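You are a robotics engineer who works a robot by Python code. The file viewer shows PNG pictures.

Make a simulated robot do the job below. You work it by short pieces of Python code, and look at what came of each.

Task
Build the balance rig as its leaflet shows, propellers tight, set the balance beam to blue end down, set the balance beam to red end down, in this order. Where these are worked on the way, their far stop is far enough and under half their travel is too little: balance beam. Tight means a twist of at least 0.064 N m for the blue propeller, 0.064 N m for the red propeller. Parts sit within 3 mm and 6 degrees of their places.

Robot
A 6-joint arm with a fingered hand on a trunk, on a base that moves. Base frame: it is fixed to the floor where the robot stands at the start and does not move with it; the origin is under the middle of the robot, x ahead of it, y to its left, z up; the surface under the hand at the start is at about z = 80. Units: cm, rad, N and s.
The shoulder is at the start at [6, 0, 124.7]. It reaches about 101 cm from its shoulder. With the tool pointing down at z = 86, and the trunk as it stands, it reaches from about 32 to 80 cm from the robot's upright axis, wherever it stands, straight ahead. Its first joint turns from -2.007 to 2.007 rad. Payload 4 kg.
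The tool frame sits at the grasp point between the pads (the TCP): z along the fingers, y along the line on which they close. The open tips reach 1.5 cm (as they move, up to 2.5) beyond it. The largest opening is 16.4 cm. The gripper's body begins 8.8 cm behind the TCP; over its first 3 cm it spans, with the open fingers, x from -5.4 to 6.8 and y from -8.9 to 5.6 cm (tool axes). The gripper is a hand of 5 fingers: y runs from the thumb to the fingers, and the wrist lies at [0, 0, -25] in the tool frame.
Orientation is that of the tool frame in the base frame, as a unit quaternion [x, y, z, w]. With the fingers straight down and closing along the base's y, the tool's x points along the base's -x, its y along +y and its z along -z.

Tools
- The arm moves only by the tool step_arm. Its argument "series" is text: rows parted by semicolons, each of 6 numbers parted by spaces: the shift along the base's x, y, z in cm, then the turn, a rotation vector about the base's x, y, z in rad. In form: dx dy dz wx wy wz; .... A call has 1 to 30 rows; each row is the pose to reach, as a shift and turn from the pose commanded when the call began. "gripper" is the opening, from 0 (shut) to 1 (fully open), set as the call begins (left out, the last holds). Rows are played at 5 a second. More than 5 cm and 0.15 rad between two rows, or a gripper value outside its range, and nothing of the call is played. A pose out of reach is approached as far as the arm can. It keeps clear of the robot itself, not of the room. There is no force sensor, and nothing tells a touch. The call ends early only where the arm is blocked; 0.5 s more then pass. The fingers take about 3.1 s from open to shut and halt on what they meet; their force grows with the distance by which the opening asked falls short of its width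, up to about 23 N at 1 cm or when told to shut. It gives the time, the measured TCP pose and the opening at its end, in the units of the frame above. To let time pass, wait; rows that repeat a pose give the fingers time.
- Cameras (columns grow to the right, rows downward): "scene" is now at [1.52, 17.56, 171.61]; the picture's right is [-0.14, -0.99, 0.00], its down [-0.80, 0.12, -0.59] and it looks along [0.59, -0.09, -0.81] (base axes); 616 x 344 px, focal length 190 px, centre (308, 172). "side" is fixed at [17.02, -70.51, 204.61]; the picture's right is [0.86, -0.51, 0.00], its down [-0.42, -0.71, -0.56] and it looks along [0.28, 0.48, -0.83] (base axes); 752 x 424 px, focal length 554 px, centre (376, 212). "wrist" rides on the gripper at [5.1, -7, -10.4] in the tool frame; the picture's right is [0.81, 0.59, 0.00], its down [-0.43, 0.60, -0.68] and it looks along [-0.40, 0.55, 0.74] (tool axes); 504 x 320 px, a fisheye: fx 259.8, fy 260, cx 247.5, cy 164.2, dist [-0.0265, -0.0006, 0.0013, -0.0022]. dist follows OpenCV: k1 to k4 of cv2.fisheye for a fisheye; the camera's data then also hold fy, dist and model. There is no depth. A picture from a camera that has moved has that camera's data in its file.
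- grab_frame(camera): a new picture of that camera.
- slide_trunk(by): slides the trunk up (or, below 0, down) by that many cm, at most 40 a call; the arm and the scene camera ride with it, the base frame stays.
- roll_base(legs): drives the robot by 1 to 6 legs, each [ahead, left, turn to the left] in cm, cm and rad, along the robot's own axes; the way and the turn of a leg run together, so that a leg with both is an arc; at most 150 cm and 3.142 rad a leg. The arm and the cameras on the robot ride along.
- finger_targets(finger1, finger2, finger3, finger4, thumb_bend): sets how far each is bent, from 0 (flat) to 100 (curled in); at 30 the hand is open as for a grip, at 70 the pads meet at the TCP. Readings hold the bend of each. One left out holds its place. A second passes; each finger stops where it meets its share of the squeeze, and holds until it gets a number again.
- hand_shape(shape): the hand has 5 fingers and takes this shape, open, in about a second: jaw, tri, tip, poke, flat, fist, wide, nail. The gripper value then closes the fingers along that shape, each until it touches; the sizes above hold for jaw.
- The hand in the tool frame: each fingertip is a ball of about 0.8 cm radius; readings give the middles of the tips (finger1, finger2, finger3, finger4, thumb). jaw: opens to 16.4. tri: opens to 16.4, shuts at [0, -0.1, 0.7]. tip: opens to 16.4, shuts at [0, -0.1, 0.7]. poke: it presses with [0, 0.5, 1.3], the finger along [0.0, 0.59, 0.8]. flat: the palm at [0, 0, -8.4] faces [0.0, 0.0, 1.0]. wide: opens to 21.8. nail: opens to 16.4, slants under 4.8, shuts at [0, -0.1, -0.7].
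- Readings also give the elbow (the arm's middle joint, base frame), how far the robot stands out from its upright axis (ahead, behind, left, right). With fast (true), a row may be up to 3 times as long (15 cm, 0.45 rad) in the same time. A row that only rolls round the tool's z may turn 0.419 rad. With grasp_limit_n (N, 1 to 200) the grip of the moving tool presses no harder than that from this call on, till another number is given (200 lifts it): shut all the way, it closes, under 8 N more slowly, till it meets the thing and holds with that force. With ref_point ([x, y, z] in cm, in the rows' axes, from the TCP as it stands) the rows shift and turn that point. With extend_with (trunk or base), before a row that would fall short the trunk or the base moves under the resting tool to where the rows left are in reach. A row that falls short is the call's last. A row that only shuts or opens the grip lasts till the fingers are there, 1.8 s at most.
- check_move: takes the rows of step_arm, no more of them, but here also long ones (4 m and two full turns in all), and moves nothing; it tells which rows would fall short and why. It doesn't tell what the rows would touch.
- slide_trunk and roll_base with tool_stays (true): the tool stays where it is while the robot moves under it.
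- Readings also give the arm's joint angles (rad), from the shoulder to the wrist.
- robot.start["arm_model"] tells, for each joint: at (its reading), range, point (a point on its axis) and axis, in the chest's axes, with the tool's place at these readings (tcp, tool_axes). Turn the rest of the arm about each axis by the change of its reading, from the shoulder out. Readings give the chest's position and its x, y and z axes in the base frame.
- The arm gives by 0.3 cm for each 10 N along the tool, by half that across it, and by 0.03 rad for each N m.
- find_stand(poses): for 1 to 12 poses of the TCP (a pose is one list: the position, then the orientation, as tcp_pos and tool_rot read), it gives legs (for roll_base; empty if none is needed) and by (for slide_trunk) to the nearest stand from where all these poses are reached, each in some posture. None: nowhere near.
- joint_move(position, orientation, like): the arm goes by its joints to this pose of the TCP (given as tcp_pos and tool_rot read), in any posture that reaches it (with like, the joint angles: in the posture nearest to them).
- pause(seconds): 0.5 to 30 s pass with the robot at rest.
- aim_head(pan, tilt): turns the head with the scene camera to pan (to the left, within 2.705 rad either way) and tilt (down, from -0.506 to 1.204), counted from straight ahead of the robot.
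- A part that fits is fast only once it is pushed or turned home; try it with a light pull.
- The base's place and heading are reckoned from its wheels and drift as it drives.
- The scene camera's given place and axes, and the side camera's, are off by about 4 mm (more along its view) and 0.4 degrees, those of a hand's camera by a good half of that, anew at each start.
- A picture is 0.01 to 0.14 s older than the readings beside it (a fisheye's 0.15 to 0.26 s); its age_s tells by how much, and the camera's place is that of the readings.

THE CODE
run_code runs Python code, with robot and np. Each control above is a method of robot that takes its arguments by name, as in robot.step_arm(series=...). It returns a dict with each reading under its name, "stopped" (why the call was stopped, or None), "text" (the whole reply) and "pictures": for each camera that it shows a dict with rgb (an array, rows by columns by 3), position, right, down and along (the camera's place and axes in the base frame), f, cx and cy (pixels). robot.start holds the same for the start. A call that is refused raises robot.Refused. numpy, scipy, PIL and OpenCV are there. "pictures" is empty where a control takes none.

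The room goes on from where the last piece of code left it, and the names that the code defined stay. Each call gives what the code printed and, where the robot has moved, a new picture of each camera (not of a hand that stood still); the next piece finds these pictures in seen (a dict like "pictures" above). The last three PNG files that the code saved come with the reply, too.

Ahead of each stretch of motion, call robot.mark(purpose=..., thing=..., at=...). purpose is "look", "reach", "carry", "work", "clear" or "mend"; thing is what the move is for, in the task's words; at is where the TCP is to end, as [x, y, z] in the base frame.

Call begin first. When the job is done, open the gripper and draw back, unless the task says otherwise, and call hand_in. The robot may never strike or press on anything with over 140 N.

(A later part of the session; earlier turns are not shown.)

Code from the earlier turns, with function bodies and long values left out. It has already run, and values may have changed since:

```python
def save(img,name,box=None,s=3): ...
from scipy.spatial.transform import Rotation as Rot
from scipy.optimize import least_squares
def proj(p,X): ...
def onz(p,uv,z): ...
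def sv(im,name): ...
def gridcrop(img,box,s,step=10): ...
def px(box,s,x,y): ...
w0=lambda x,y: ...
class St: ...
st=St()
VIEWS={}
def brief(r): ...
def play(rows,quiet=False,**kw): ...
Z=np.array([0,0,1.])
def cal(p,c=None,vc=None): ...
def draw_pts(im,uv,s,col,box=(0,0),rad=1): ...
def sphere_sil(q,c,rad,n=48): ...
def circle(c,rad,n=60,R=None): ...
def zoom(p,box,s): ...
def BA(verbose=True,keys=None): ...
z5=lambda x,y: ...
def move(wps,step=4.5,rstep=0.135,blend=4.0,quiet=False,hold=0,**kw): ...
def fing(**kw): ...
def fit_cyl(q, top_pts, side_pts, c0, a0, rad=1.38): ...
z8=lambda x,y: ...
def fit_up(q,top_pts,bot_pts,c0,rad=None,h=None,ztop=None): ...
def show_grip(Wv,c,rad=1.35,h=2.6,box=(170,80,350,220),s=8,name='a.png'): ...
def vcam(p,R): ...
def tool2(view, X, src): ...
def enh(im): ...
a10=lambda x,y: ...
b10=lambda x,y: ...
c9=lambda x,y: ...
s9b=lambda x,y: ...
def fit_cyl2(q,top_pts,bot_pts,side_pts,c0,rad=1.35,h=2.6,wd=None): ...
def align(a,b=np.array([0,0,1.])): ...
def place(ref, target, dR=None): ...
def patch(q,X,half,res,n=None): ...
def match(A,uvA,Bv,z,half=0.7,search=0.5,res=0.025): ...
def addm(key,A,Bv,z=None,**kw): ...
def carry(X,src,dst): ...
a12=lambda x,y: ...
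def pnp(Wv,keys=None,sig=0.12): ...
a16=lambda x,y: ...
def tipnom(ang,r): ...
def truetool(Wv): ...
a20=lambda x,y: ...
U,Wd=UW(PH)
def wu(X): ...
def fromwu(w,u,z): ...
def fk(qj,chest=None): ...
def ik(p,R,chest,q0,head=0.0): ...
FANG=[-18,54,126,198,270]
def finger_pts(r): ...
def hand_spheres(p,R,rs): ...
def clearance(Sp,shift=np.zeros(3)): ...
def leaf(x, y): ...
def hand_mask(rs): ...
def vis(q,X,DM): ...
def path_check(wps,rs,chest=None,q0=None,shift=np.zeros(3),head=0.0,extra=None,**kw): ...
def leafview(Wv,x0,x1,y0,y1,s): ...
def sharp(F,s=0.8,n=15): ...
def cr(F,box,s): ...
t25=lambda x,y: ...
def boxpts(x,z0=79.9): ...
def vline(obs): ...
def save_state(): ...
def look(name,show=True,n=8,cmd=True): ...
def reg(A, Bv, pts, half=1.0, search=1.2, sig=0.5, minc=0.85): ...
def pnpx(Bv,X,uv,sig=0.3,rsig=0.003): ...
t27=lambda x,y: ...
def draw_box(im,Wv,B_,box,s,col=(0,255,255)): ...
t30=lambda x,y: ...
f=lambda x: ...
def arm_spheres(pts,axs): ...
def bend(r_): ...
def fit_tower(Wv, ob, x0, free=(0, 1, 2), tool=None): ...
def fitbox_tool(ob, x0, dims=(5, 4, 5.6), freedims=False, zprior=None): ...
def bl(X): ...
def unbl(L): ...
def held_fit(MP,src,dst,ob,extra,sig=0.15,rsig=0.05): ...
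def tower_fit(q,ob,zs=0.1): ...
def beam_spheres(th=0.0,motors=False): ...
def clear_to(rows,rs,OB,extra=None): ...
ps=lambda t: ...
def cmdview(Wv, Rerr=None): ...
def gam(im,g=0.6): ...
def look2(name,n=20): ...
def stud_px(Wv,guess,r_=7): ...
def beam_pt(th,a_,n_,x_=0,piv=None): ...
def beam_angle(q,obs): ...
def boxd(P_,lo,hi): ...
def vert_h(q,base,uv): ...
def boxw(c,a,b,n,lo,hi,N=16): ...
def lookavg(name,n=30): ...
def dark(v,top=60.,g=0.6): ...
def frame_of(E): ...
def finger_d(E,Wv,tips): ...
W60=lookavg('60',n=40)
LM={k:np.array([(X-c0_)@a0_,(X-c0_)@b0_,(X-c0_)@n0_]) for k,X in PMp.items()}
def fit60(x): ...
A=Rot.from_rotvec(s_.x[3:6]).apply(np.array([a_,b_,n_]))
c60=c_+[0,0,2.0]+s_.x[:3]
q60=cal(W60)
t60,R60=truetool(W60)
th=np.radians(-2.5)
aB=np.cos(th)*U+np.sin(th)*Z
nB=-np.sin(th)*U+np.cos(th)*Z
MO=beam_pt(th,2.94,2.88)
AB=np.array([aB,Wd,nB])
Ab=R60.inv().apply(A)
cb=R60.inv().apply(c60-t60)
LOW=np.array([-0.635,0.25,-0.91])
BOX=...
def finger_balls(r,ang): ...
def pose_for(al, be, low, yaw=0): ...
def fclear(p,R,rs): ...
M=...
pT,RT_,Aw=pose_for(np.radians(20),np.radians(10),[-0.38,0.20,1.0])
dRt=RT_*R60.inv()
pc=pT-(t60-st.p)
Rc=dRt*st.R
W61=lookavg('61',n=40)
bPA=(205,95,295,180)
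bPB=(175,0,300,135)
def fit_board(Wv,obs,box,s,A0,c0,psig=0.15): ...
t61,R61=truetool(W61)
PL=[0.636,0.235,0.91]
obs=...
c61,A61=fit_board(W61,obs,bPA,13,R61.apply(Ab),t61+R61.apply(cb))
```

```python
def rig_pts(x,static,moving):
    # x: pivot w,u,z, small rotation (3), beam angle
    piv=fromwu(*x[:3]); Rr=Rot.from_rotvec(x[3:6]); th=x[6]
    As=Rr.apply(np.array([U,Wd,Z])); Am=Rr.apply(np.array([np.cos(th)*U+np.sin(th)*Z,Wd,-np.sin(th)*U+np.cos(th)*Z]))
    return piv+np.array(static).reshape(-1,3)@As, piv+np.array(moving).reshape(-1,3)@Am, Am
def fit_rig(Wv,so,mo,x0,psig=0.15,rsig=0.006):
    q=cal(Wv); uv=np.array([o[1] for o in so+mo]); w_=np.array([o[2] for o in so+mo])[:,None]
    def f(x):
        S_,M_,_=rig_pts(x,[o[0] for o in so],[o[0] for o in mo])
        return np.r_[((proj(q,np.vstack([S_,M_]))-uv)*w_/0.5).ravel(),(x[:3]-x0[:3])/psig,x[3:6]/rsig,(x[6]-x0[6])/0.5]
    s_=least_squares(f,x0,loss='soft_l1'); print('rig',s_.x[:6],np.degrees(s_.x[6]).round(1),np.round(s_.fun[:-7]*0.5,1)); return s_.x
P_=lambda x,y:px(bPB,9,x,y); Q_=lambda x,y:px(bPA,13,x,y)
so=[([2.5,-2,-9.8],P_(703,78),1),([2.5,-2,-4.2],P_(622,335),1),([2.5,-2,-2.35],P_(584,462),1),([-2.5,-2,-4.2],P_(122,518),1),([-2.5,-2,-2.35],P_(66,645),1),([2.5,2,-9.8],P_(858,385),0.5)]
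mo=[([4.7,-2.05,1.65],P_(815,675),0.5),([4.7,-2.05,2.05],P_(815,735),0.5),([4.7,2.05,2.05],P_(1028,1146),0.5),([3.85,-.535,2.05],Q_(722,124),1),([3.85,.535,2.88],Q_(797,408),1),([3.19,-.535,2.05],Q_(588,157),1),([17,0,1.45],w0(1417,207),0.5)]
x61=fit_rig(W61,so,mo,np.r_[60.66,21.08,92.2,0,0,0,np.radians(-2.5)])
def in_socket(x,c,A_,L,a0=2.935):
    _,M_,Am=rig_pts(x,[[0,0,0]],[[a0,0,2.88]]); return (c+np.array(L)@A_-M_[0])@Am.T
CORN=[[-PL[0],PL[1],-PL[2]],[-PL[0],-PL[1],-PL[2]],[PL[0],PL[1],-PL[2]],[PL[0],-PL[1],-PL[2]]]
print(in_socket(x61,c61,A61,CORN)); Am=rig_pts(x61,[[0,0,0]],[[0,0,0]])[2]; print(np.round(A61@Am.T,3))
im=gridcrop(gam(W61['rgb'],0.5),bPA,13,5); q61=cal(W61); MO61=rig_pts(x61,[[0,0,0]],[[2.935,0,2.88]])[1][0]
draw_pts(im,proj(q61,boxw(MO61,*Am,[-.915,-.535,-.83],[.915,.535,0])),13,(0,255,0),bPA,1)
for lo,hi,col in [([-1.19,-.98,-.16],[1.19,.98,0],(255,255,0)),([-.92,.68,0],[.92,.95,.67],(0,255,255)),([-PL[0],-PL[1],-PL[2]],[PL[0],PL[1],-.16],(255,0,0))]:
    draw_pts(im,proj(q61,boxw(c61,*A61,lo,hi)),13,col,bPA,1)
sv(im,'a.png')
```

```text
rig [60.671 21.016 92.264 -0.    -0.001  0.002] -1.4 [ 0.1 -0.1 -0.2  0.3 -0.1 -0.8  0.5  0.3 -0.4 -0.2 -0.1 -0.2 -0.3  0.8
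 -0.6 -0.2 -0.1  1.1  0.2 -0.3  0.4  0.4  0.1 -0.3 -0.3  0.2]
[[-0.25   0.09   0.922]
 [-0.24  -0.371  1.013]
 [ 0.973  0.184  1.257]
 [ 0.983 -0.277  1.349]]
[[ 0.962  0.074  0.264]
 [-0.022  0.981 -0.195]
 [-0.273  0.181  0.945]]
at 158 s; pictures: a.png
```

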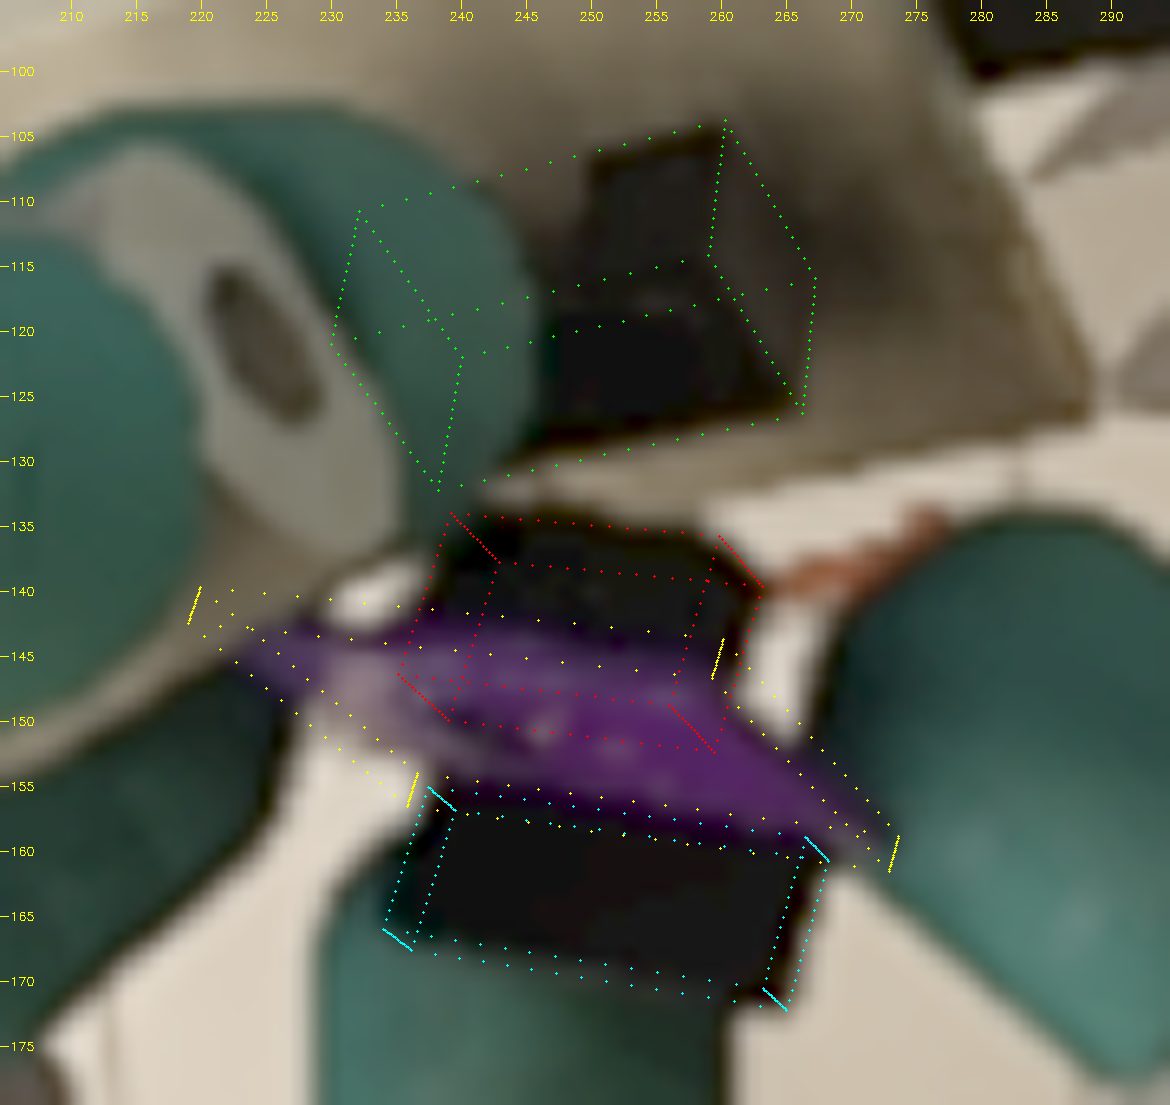

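```python
def shift_to(x,c,A_,Lref,target,dyaw=0.0,a0=2.935,dR=None):
    _,M_,Am=rig_pts(x,[[0,0,0]],[[a0,0,2.88]])
    ref=c+np.array(Lref)@A_; dR=dR if dR is not None else Rot.from_rotvec(Am[2]*dyaw)
    return place(ref,M_[0]+np.array(target)@Am,dR)
# across grows with along: the left end must swing toward the robot, which is a turn to the left
p1,R1=shift_to(x61,c61,A61,CORN[0],[-0.54,0.20,0.14],dyaw=0.045)
dR=R1*st.R.inv(); A_=dR.apply(A61); c_=p1+dR.apply(c61-st.p); print(in_socket(x61,c_,A_,CORN))
r=move([(p1,R1)],step=0.4,hold=2)
W62=lookavg('62',n=40)
sv(gridcrop(gam(W62['rgb'],0.5),bPA,13,5),'a.png'); sv(gridcrop(gam(W62['rgb'],0.55),bPB,9,5),'b.png')
print(stud_px(W62,(476,72)))
```

```text
[[-0.54   0.2    0.14 ]
 [-0.55  -0.261  0.232]
 [ 0.686  0.239  0.475]
 [ 0.676 -0.221  0.567]]
t 159.4 tcp [53.75, 36.08, 96.36] rot [0.518, 0.842, -0.012, 0.152] open 3.94 stopped None
  err [-0.496  0.093  0.104] rot err(mrad) [-0.999  3.76   7.143] joints [-0.764, 0.766, 0.0, 1.63, -0.454, 0.74, 0.632]
  bend [46.0, 64.0, 64.0, 65.0, 66.0] tips [[5.4, -1.69, 0.65], [1.23, 1.71, 0.6], [-1.1, 1.61, 0.62], [-1.68, -0.58, 0.68], [-0.03, -1.27, 0.65]]
camtool err [-0.524  0.011  0.156] [1.836 3.523 8.711]
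[473.  76.]
at 159 s; pictures: scene, wrist, side, a.png, b.png
```

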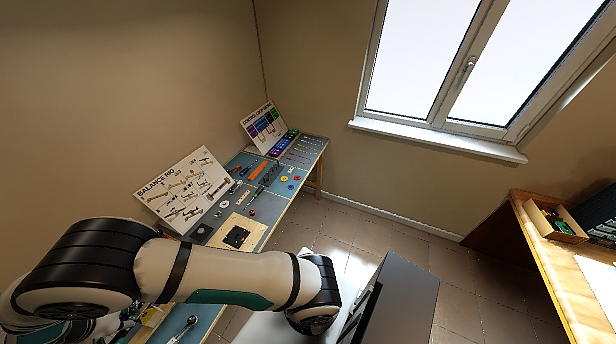

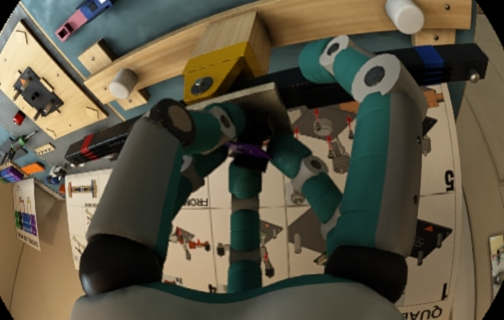

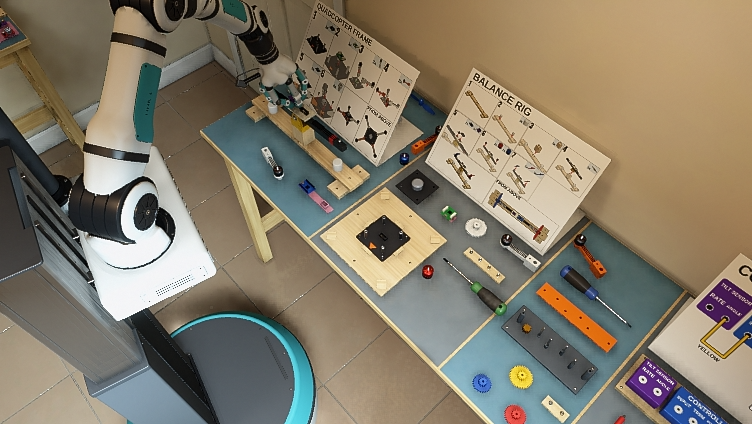

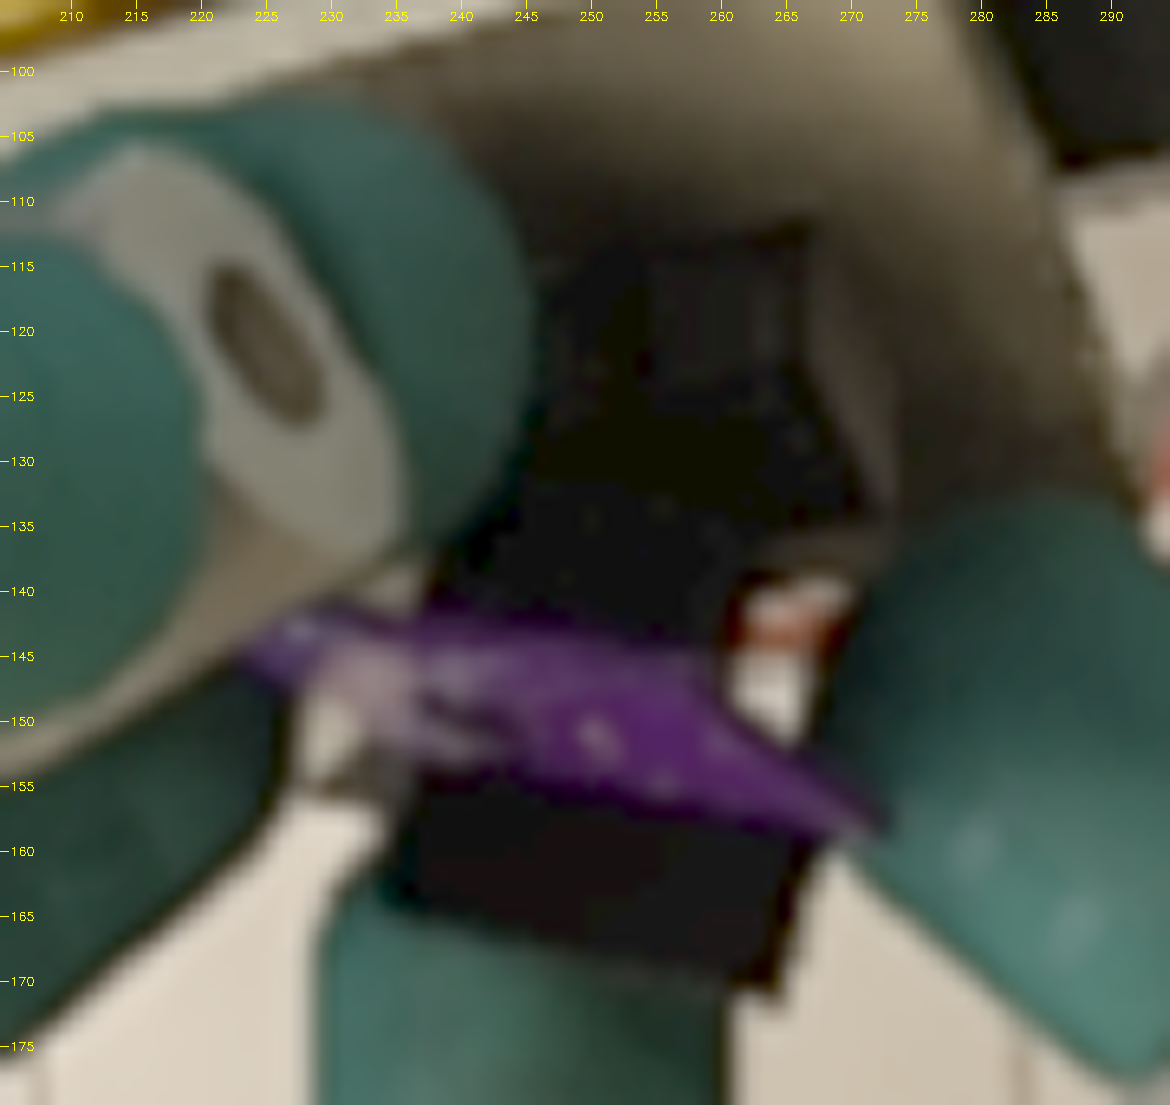

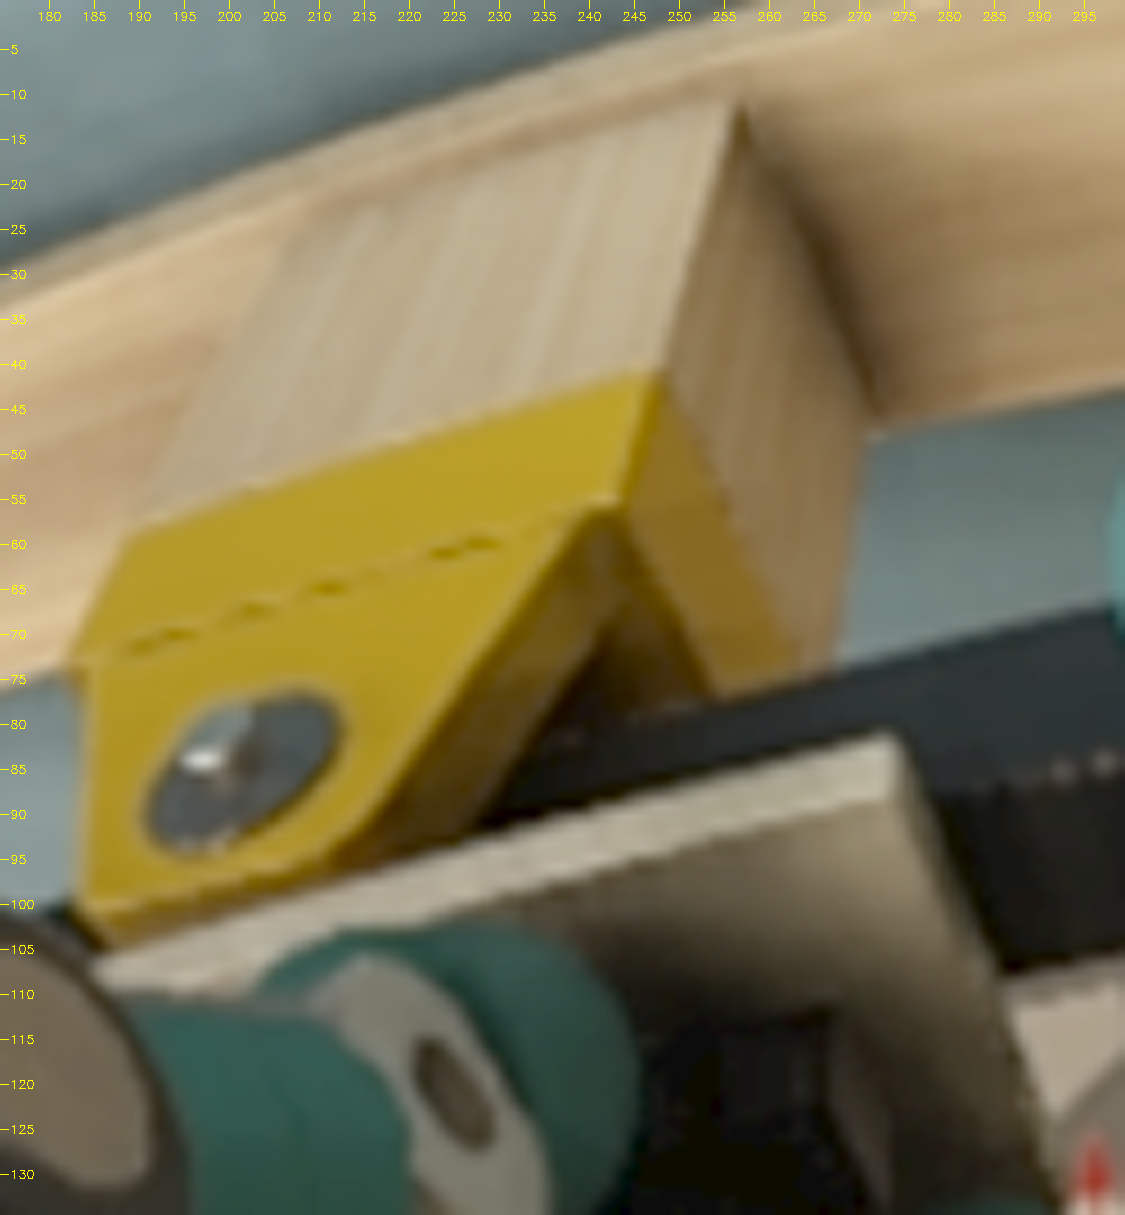

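```python
so=[([2.5,-2,-9.8],P_(738,98),1),([2.5,-2,-4.2],P_(657,372),1),([2.5,-2,-2.35],P_(616,503),1),([-2.5,-2,-4.2],P_(128,540),1),([-2.5,-2,-2.35],P_(66,678),1),([2.5,2,-9.8],P_(872,415),0.5)]
mo=[([4.7,-2.05,1.65],P_(895,730),0.5),([4.7,-2.05,2.05],P_(897,797),0.5),([3.85,-.535,2.05],Q_(812,220),1),([3.85,.535,2.88],Q_(878,518),1),([17,0,1.45],np.array([474.,75.]),0.5)]
x62=fit_rig(W62,so,mo,x61)
t62,R62=truetool(W62)
obs=[(LM['fl'],(705,670),1),(LM['hdrb'],(425,772),1),(LM['hdrb2'],(812,843),1),(LM['hdrf'],(372,895),1),(LM['hdrt2'],(780,1000),1),(LM['chip'],(470,715),0.7),(LM['bl'],(880,835),0.5),(LM['d3'],(665,783),0.7)]
c62,A62=fit_board(W62,obs,bPA,13,(R62*R61.inv()).apply(A61),t62+(R62*R61.inv()).apply(c61-t61),psig=0.08)
print(in_socket(x62,c62,A62,CORN)); Am=rig_pts(x62,[[0,0,0]],[[0,0,0]])[2]; print(np.round(A62@Am.T,3))
MO=rig_pts(x62,[[0,0,0]],[[2.935,0,2.88]])[1][0]; AB=Am
print(fclear(t62,R62,[5.7,2.1,1.95,1.78,1.27])); print((t62+R62.apply(st.last['fingertips'])-MO)@AB.T)
def overlay(Wv,x,c,A_,box,s,img=None,a0=2.935,half=(0.915,0.535),parts=None):
    im=gridcrop(gam(Wv['rgb'],0.45) if img is None else img,box,s,5); q=cal(Wv); _,M_,Am=rig_pts(x,[[0,0,0]],[[a0,0,2.88]])
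    draw_pts(im,proj(q,boxw(M_[0],*Am,[-half[0],-half[1],-.83],[half[0],half[1],0])),s,(0,255,0),box,1)
    for lo,hi,col in parts or [([-1.19,-.98,-.16],[1.19,.98,0],(255,255,0)),([-.92,.68,0],[.92,.95,.67],(0,255,255)),([-PL[0],-PL[1],-PL[2]],[PL[0],PL[1],-.16],(255,0,0))]:
        draw_pts(im,proj(q,boxw(c,*A_,lo,hi)),s,col,box,1)
    return im
sv(overlay(W62,x62,c62,A62,bPA,13,dark(W62,30)),'a.png')
```

```text
rig [60.826 21.04  92.306  0.003  0.     0.008] -4.4 [-0.1  0.  -0.2  0.3  0.3 -0.1 -0.1  0.2 -0.7 -0.6  0.2  0.  -0.4  1.
 -0.6 -0.3  0.2 -0.4  1.1  0.  -0.2  0.7]
board [-0.081 -0.007 -0.019  0.024  0.007 -0.007] [ 0.2  0.   0.1 -0.3 -0.8 -1.1  0.5  1.1 -0.1  0.1  0.3 -0.  -0.5  1.
 -0.3 -0. ]
[[-0.673 -0.021  0.187]
 [-0.686 -0.482  0.278]
 [ 0.524  0.03   0.614]
 [ 0.511 -0.431  0.706]]
[[ 0.941  0.04   0.336]
 [ 0.028  0.981 -0.194]
 [-0.338  0.192  0.922]]
['bar:1.36', 'sock:0.13', 'sock:0.76', 'sock:0.78', 'sock:0.02']
[[ 4.191 -2.892 -0.685]
 [ 1.069  1.261  0.714]
 [-1.186  1.682  1.134]
 [-2.301 -0.27   0.845]
 [-0.893 -1.297  0.443]]
at 159 s; pictures: a.png
```

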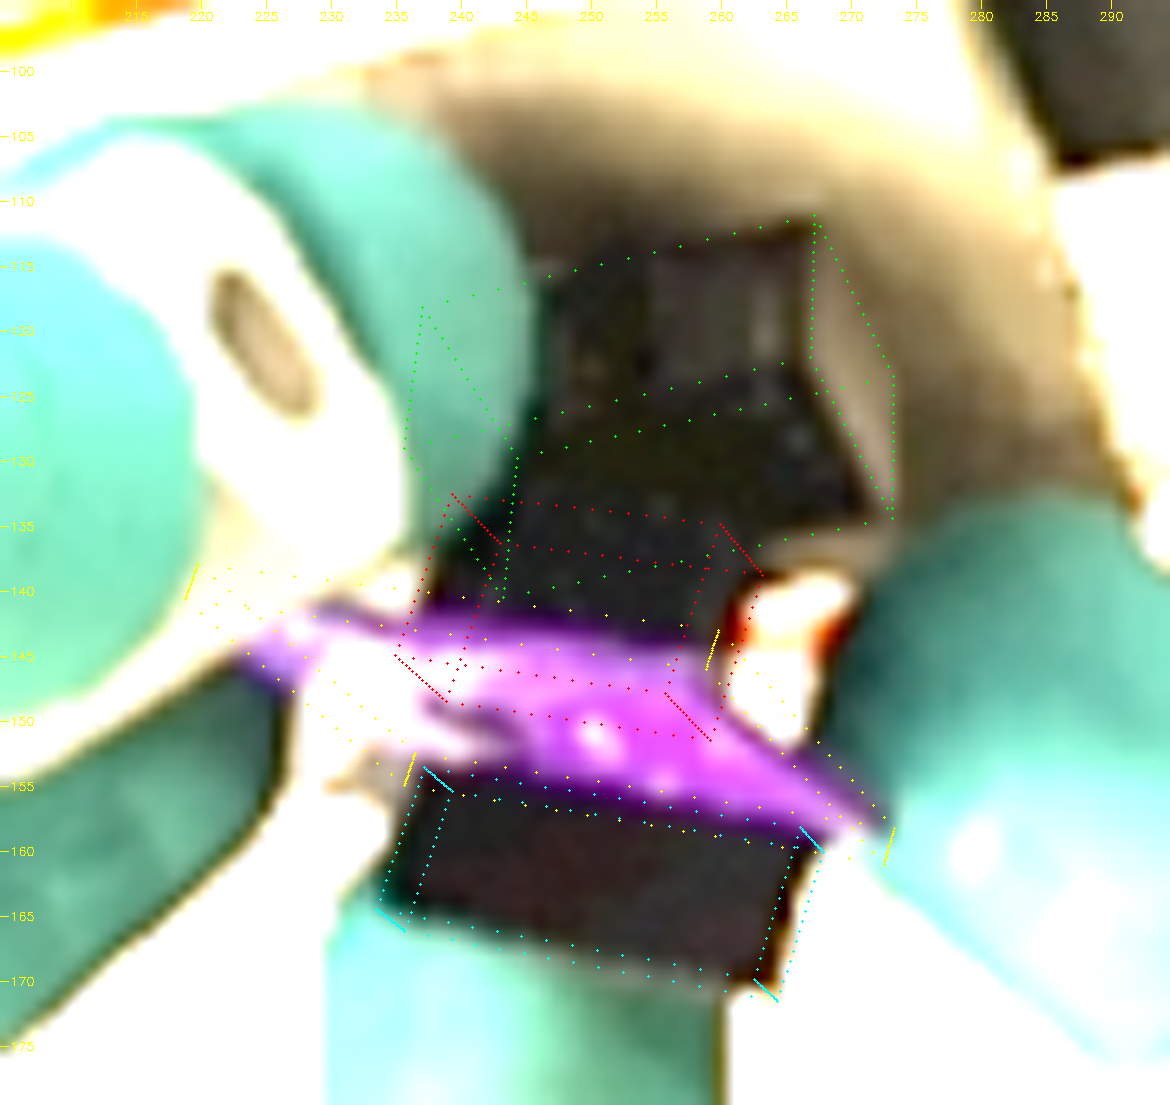

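```python
r=play([(st.p+0.14*AB[0]+0.05*AB[1],st.R)])
r=fing(thumb_bend=66.0)
r=robot.pause(seconds=0.5); st.last=r; brief(r)
W63=lookavg('63',n=40)
sv(gridcrop(dark(W63,45),bPA,13,5),'a.png'); sv(gridcrop(gam(W63['rgb'],0.55),bPB,9,5),'b.png')
print(stud_px(W63,(476,76)))
```

```text
t 160.2 tcp [53.69, 36.24, 96.32] rot [0.518, 0.842, -0.012, 0.152] open 3.94 stopped None
  err [-0.574  0.106  0.074] rot err(mrad) [-0.999  3.76   7.143] joints [-0.764, 0.77, 0.0, 1.625, -0.452, 0.742, 0.634]
  bend [46.0, 64.0, 64.0, 65.0, 68.0] tips [[5.4, -1.69, 0.65], [1.23, 1.71, 0.6], [-1.21, 1.6, 0.71], [-1.68, -0.58, 0.68], [0.07, -1.46, 0.8]]
t 161.7 tcp [53.73, 36.24, 96.3] rot [0.516, 0.843, -0.009, 0.152] open 3.93 stopped None
  err [-0.534  0.106  0.054] rot err(mrad) [ 3.448  0.986 12.464] joints [-0.766, 0.77, 0.0, 1.625, -0.454, 0.74, 0.634]
  bend [46.0, 64.0, 64.0, 65.0, 66.0] tips [[5.4, -1.69, 0.65], [1.23, 1.71, 0.6], [-1.21, 1.6, 0.71], [-1.68, -0.58, 0.68], [0.04, -1.76, 0.74]]
t 162.2 tcp [53.72, 36.24, 96.29] rot [0.517, 0.842, -0.01, 0.152] open 3.93 stopped None
  err [-0.544  0.106  0.044] rot err(mrad) [2.054 1.7   9.439] joints [-0.766, 0.77, 0.0, 1.625, -0.454, 0.74, 0.634]
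  bend [46.0, 64.0, 64.0, 65.0, 66.0] tips [[5.4, -1.69, 0.65], [1.23, 1.71, 0.6], [-1.21, 1.6, 0.71], [-1.68, -0.58, 0.68], [-0.03, -1.62, 0.73]]
camtool err [-0.485 -0.008  0.154] [1.441 3.012 9.748]
[482.  78.]
at 162 s; pictures: scene, wrist, side, a.png, b.png
```

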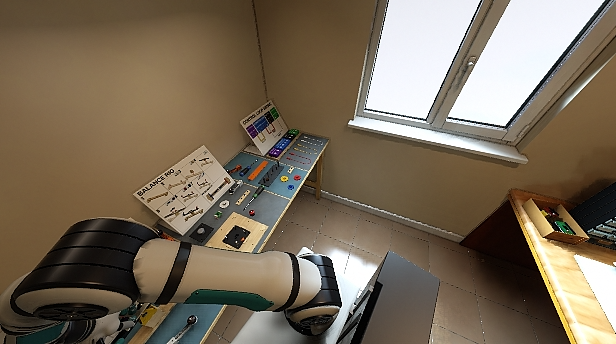

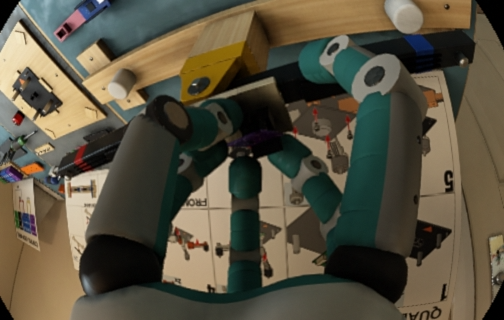

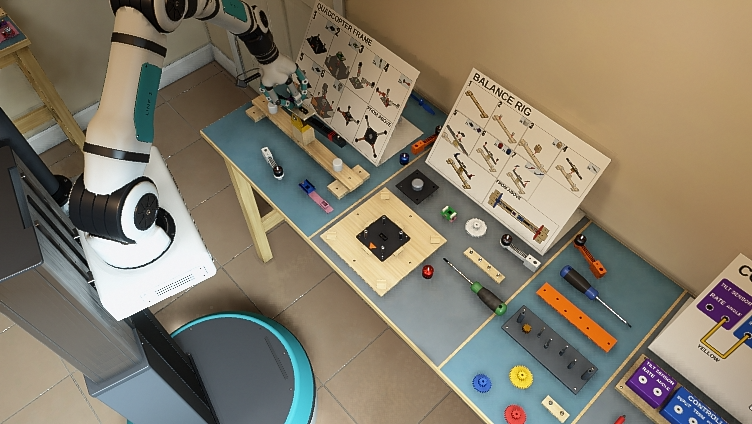

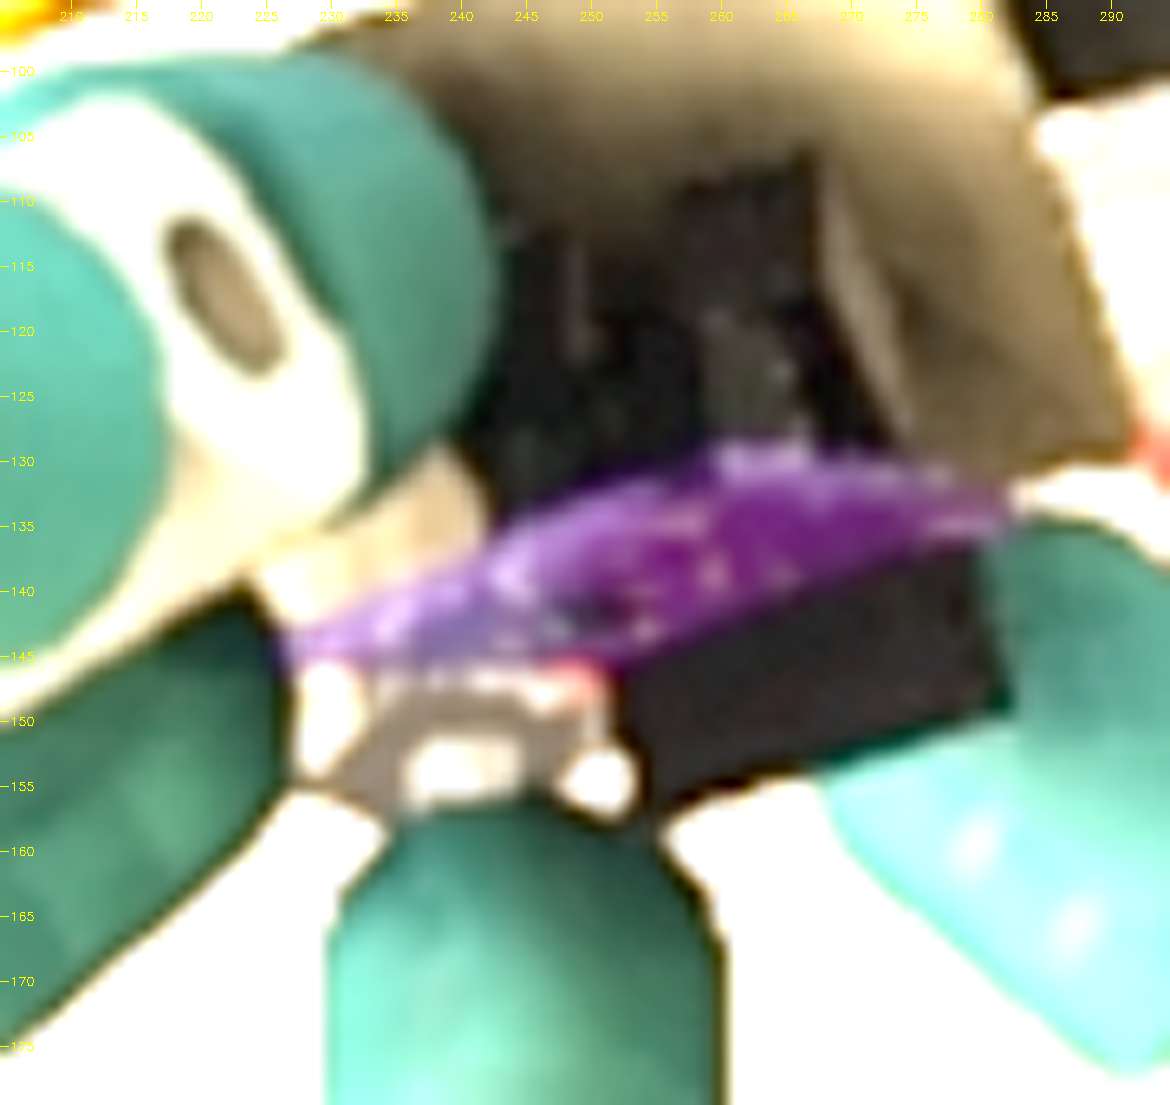

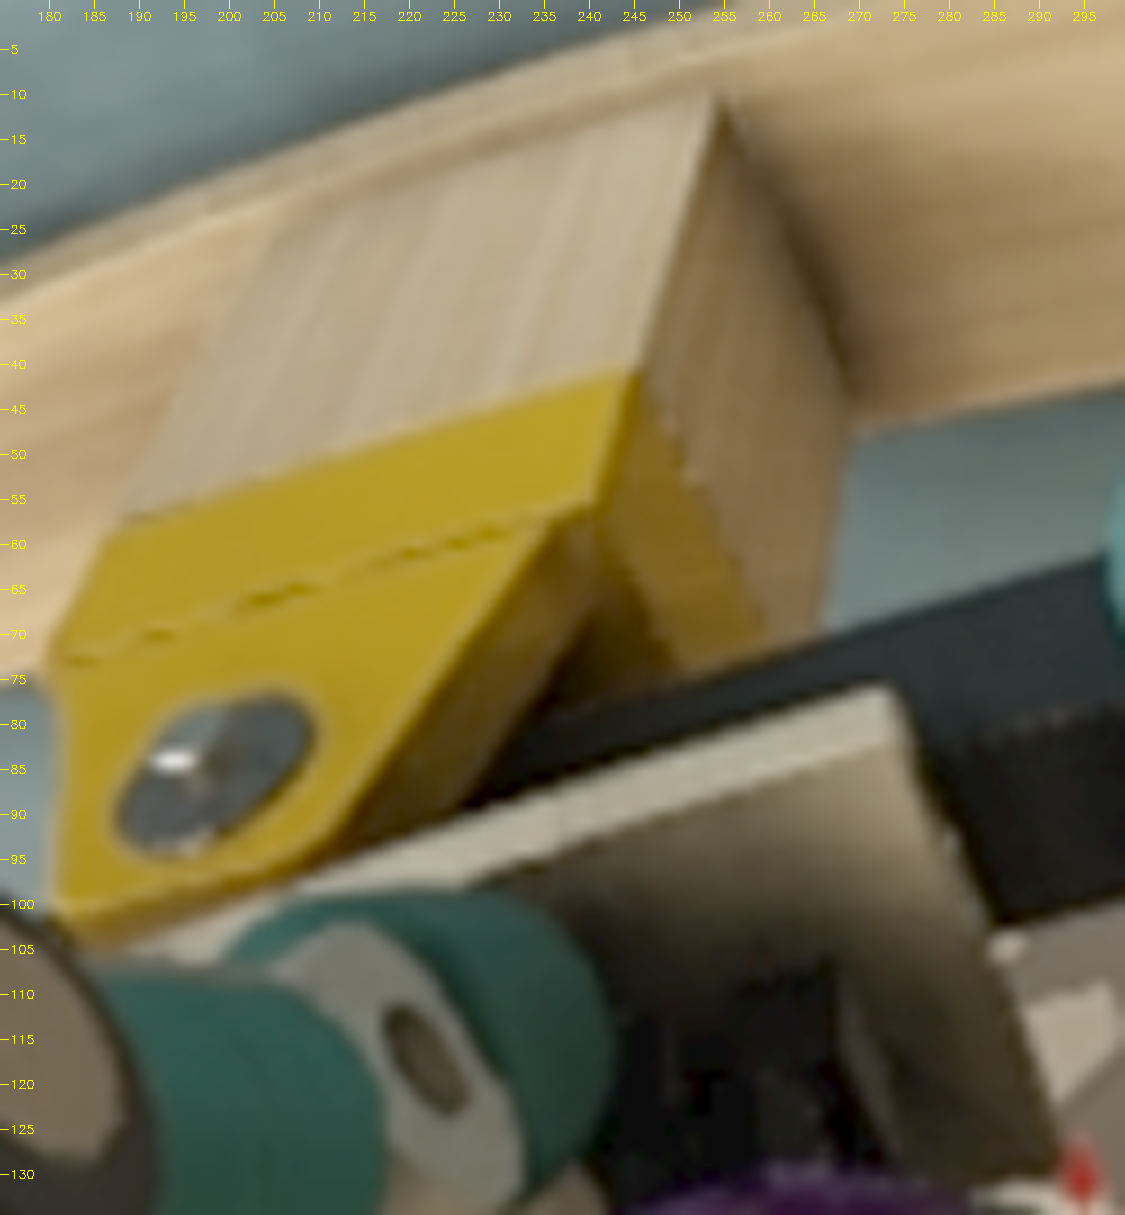

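```python
so=[([2.5,-2,-9.8],P_(717,92),1),([2.5,-2,-4.2],P_(634,368),1),([2.5,-2,-2.35],P_(592,500),1),([-2.5,-2,-4.2],P_(106,538),1),([-2.5,-2,-2.35],P_(42,676),1),([2.5,2,-9.8],P_(855,410),0.5)]
uvs=stud_px(W63,(465,61)); print(uvs)
mo=[([4.7,-2.05,1.65],P_(892,682),0.5),([4.7,-2.05,2.05],P_(895,742),0.5),([3.85,-.535,2.05],Q_(815,152),1),([4.7,2.05,2.05],P_(1065,1160),0.3),([17,0,1.45],uvs,0.5)]
x63=fit_rig(W63,so,mo,x62)
t63,R63=truetool(W63)
Am=rig_pts(x63,[[0,0,0]],[[0,0,0]])[2]; MO=rig_pts(x63,[[0,0,0]],[[2.935,0,2.88]])[1][0]; AB=Am
obs=[(LM['fr'],(275,640),0.7),(LM['hdrb'],(612,672),1),(LM['hdrb2'],(975,542),1),(LM['hdrf'],(640,835),0.7),(LM['hdrt2'],(1030,718),0.5),(LM['chip'],(592,615),1),(LM['bl'],(1020,508),0.5),(LM['d3'],(785,573),0.7),(LM['d2'],(713,573),0.7),(LM['d4'],(648,628),0.7),(LM['fl'],(740,455),0.3)]
c63,A63=fit_board(W63,obs,bPA,13,A62,c62+[0,0,-0.4],psig=0.25)
print(in_socket(x63,c63,A63,CORN)); print(np.round(A63@Am.T,3)); print('centre',in_socket(x63,c63,A63,[[0,0,0]]))
finger_d(np.array([c63,c63+A63[2],c63+A63[0]]),W63,st.last['fingertips'])
print(fclear(t63,R63,[5.7,2.1,2.0,1.78,1.65])); print((t63+R63.apply(st.last['fingertips'])-MO)@AB.T)
sv(overlay(W63,x63,c63,A63,bPA,13,dark(W63,30)),'a.png')
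save(VIEWS['63']['side']['rgb'],'c.png',(265,70,335,140),14)
```

```text
[462.  61.]
rig [60.788 21.044 92.326 -0.001  0.003  0.005] -9.4 [ 0.   0.1 -0.   0.4  0.5 -0.1 -0.   0.1 -0.4 -0.6  0.1  0.  -0.5  0.9
 -0.3 -0.2  0.3 -0.3  0.3  0.7 -0.1  0.1]
board [-0.589  0.718  0.122 -0.299  0.13   0.439] [-0.   0.6  0.1  0.2 -1.8  0.  -0.2 -0.5 -0.3 -0.2  0.3 -0.7  0.4  1.2
  0.6  0.   0.2  0.  -0.2  0.  -0.3 -0. ]
[[-0.369 -0.401  0.299]
 [-0.56  -0.796  0.467]
 [ 0.792 -0.859  0.542]
 [ 0.601 -1.254  0.71 ]]
[[ 0.913 -0.36   0.191]
 [ 0.406  0.841 -0.357]
 [-0.032  0.404  0.914]]
centre [[ 0.087 -0.46   1.337]]
f1 [ 4.24  0.13 -2.38] pcb 3.78 hdr 4.13 plug 3.83
f2 [0.02 1.92 0.44] pcb 1.03 hdr 0.96 plug 1.69
f3 [-2.3   1.28  0.83] pcb 1.42 hdr 1.43 plug 2.13
f4 [-2.55 -0.67 -0.23] pcb 1.36 hdr 2.12 plug 1.91
th [-0.91 -1.1  -1.2 ] pcb 0.99 hdr 2.15 plug 0.84
['bar:1.56', 'sock:0.42', 'sock:1.00', 'long:0.65', 'sock:0.34']
[[ 4.092 -2.839 -0.077]
 [ 0.873  1.32   1.058]
 [-1.524  1.781  1.2  ]
 [-2.501 -0.198  0.879]
 [-1.156 -1.547  0.457]]
at 162 s; pictures: a.png, c.png
```

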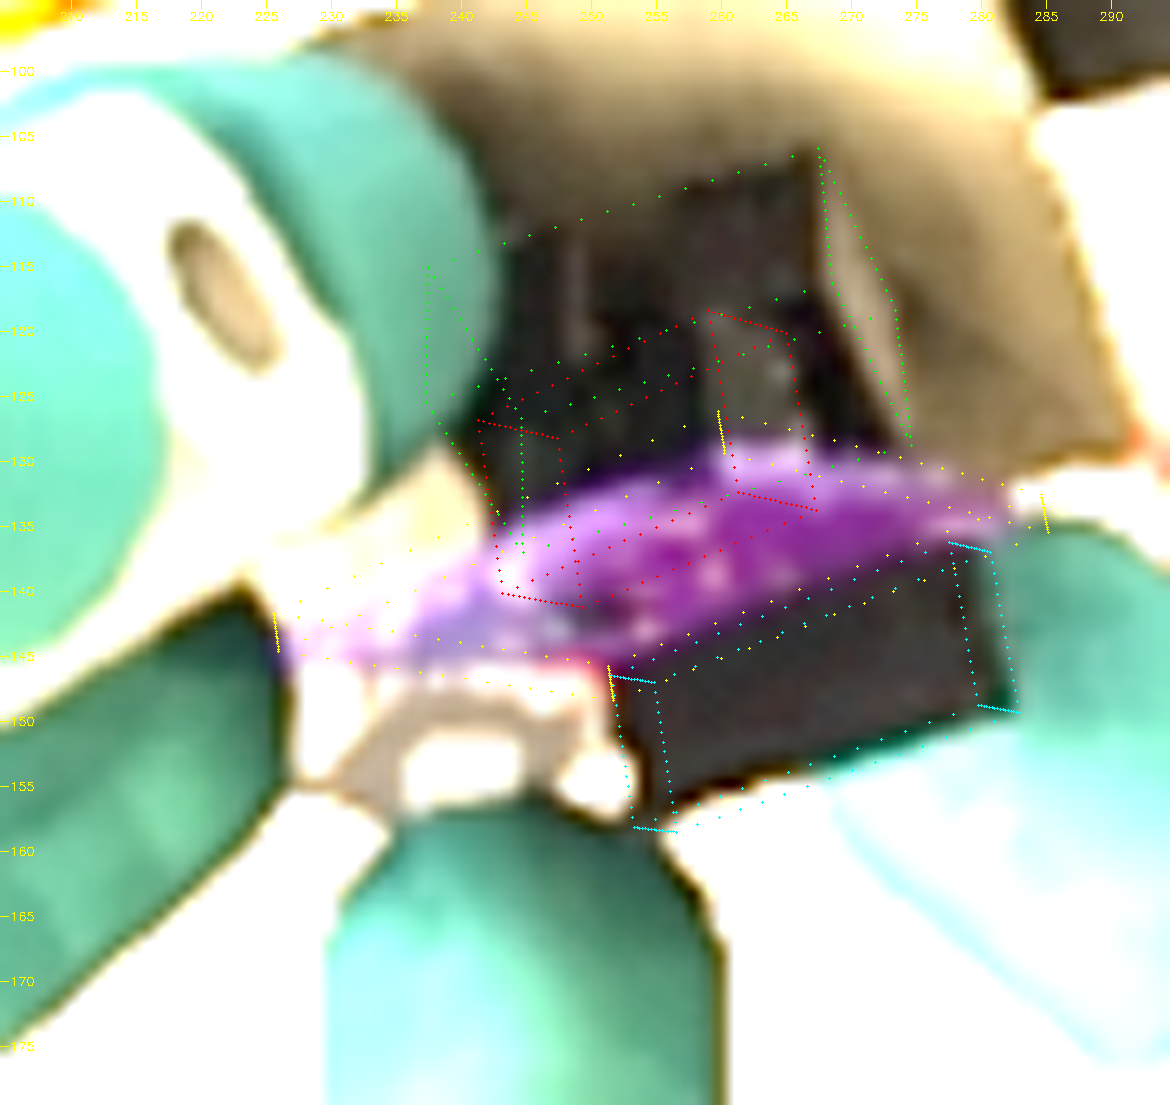

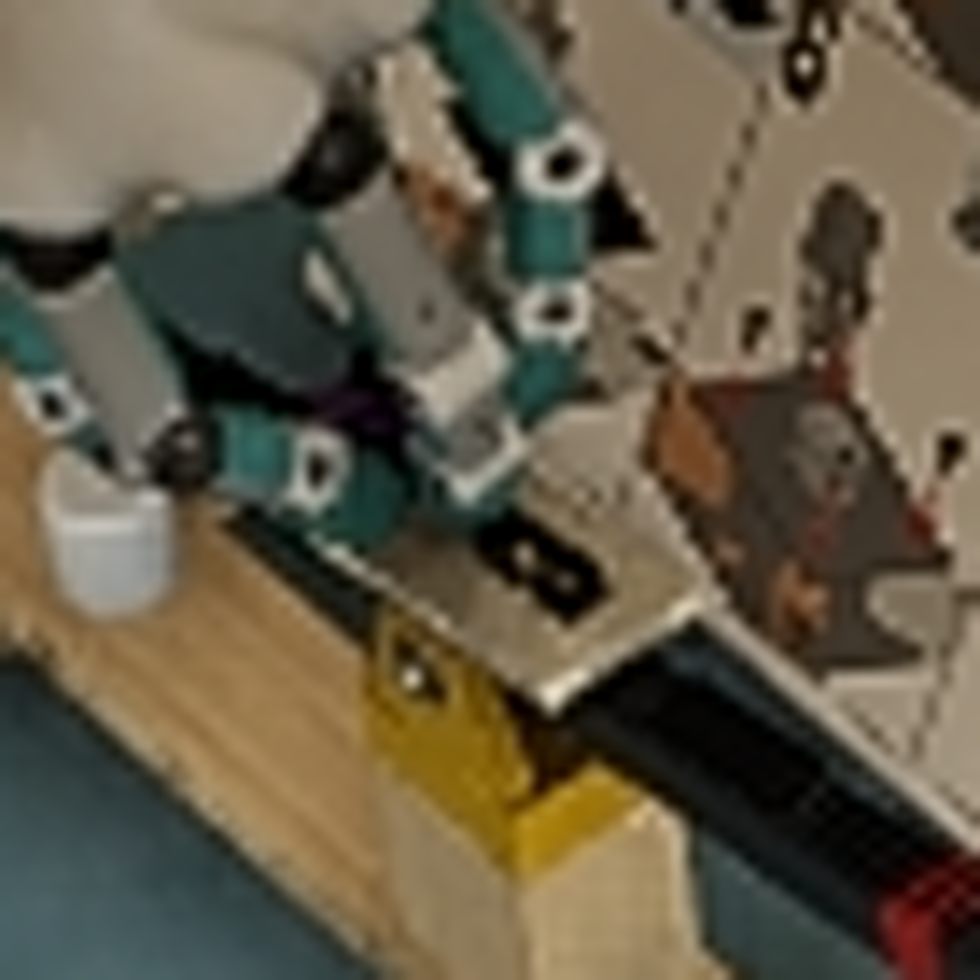

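```python
q63=cal(W63); rayd=(c63-q63['position']); rayd/=np.linalg.norm(rayd); print('ray',rayd@AB.T)
def surf(lo,hi,N=24):
    out=[]
    for i in range(3):
        j,k=(i+1)%3,(i+2)%3
        g=np.array(np.meshgrid(np.linspace(lo[j],hi[j],N),np.linspace(lo[k],hi[k],N))).reshape(2,-1).T
        for v in(lo[i],hi[i]):
            L=np.zeros((len(g),3)); L[:,i]=v; L[:,j]=g[:,0]; L[:,k]=g[:,1]; out.append(L)
    return np.vstack(out)
SURF=np.vstack([surf([-PL[0],-PL[1],-PL[2]],[PL[0],PL[1],-.16]),surf([-.18,-PL[1]-.15,-PL[2]],[.18,-PL[1],-.16],8),surf([-1.19,-.98,-.16],[1.19,.98,0])])
WALLS=[([-.915,.34,-.83],[.915,.535,0]),([-.915,-.535,-.83],[-.7,.535,0]),([.7,-.535,-.83],[.915,.535,0]),([-.915,-.535,-.83],[-.245,-.34,0]),([.245,-.535,-.83],[.915,-.34,0])]
def sdf(P_,lo,hi):
    lo,hi=np.array(lo),np.array(hi); d=np.maximum(lo-P_,P_-hi); return np.linalg.norm(np.maximum(d,0),axis=-1)+np.minimum(d.max(-1),0)
def wall_d(c,A_):
    L=(c+SURF@A_-MO)@AB.T; return [(round(float(sdf(L,*w_).min()),2),np.round(L[sdf(L,*w_).argmin()],2).tolist()) for w_ in WALLS]
for dd in (0.3,0.45,0.55,0.65):
    c_,A_=fit_board(W63,obs,bPA,13,A63,c63+rayd*dd,psig=0.02)
    print(dd,np.round((c_-MO)@AB.T,2),np.round(A_@AB.T,2).tolist()); print('  ',wall_d(c_,A_)); finger_d(np.array([c_,c_+A_[2],c_+A_[0]]),W63,st.last['fingertips'])
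```

```text
ray [-0.251  0.72  -0.647]
board [-0.003  0.     0.002 -0.004 -0.009 -0.002] [ 0.4  0.5  0.1  0.2 -2.3  0.1 -0.2 -0.6 -0.6 -0.3  0.4 -0.8  0.   1.2
  0.5  0.   0.2  0.  -0.2 -0.  -0.3 -0. ]
0.3 [ 0.01 -0.25  1.14] [[0.92, -0.36, 0.18], [0.4, 0.85, -0.35], [-0.03, 0.4, 0.92]]
   [(0.52, [-0.45, -0.14, 0.2]), (0.25, [-0.53, -0.35, 0.18]), (0.34, [0.61, -0.6, 0.32]), (0.16, [-0.5, -0.29, 0.15]), (0.24, [0.21, -0.44, 0.24])]
f1 [ 4.44 -0.12 -2.26] pcb 3.87 hdr 4.26 plug 3.98
f2 [0.21 1.7  0.52] pcb 0.89 hdr 0.75 plug 1.53
f3 [-2.12  1.08  0.9 ] pcb 1.3 hdr 1.23 plug 1.95
f4 [-2.37 -0.87 -0.15] pcb 1.18 hdr 2.13 plug 1.78
th [-0.73 -1.32 -1.11] pcb 1.01 hdr 2.29 plug 1.0
board [-0.004  0.002  0.002 -0.006 -0.013 -0.004] [ 0.6  0.5  0.1  0.2 -2.5  0.1 -0.2 -0.7 -0.8 -0.4  0.5 -0.8 -0.1  1.2
  0.4  0.   0.2  0.  -0.2 -0.  -0.3 -0. ]
0.45 [-0.02 -0.14  1.05] [[0.92, -0.36, 0.18], [0.4, 0.85, -0.35], [-0.03, 0.39, 0.92]]
   [(0.38, [-0.49, -0.01, 0.17]), (0.15, [-0.6, -0.31, 0.12]), (0.24, [0.68, -0.53, 0.24]), (0.12, [-0.6, -0.3, 0.11]), (0.16, [0.22, -0.35, 0.15])]
f1 [ 4.54 -0.25 -2.2 ] pcb 3.92 hdr 4.34 plug 4.05
f2 [0.3  1.59 0.56] pcb 0.83 hdr 0.64 plug 1.45
f3 [-2.03  0.98  0.93] pcb 1.26 hdr 1.15 plug 1.86
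f4 [-2.28 -0.98 -0.11] pcb 1.09 hdr 2.15 plug 1.74
th [-0.64 -1.44 -1.07] pcb 1.02 hdr 2.37 plug 1.11
board [-0.004  0.003  0.002 -0.008 -0.016 -0.005] [ 0.8  0.5  0.1  0.3 -2.6  0.1 -0.2 -0.8 -0.9 -0.4  0.5 -0.8 -0.2  1.2
  0.4  0.   0.2  0.  -0.2 -0.  -0.3 -0. ]
0.55 [-0.05 -0.07  0.98] [[0.92, -0.36, 0.18], [0.4, 0.85, -0.35], [-0.02, 0.39, 0.92]]
   [(0.29, [-0.52, 0.07, 0.1]), (0.09, [-0.65, -0.28, 0.07]), (0.18, [0.65, -0.45, 0.18]), (0.09, [-0.66, -0.31, 0.08]), (0.11, [0.25, -0.29, 0.1])]
f1 [ 4.6  -0.34 -2.16] pcb 3.95 hdr 4.39 plug 4.1
f2 [0.36 1.52 0.59] pcb 0.8 hdr 0.57 plug 1.4
f3 [-1.98  0.91  0.96] pcb 1.24 hdr 1.09 plug 1.81
f4 [-2.22 -1.05 -0.09] pcb 1.04 hdr 2.17 plug 1.71
th [-0.58 -1.51 -1.04] pcb 1.02 hdr 2.42 plug 1.18
board [-0.004  0.003  0.002 -0.01  -0.018 -0.006] [ 0.9  0.4  0.1  0.3 -2.8  0.2 -0.2 -0.8 -0.9 -0.5  0.6 -0.8 -0.3  1.2
  0.3  0.   0.2  0.  -0.2 -0.  -0.3 -0. ]
0.65 [-0.07  0.    0.92] [[0.92, -0.35, 0.17], [0.39, 0.85, -0.35], [-0.02, 0.39, 0.92]]
   [(0.2, [-0.55, 0.15, 0.07]), (0.02, [-0.69, -0.24, 0.02]), (0.13, [0.63, -0.38, 0.11]), (0.06, [-0.73, -0.32, 0.05]), (0.08, [0.24, -0.31, 0.07])]
f1 [ 4.66 -0.43 -2.12] pcb 3.99 hdr 4.44 plug 4.15
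f2 [0.43 1.44 0.62] pcb 0.77 hdr 0.49 plug 1.36
f3 [-1.92  0.84  0.98] pcb 1.22 hdr 1.04 plug 1.77
f4 [-2.17 -1.12 -0.06] pcb 0.99 hdr 2.19 plug 1.69
th [-0.53 -1.58 -1.01] pcb 1.04 hdr 2.48 plug 1.25
at 162 s; pictures: none, as the robot has not moved
```

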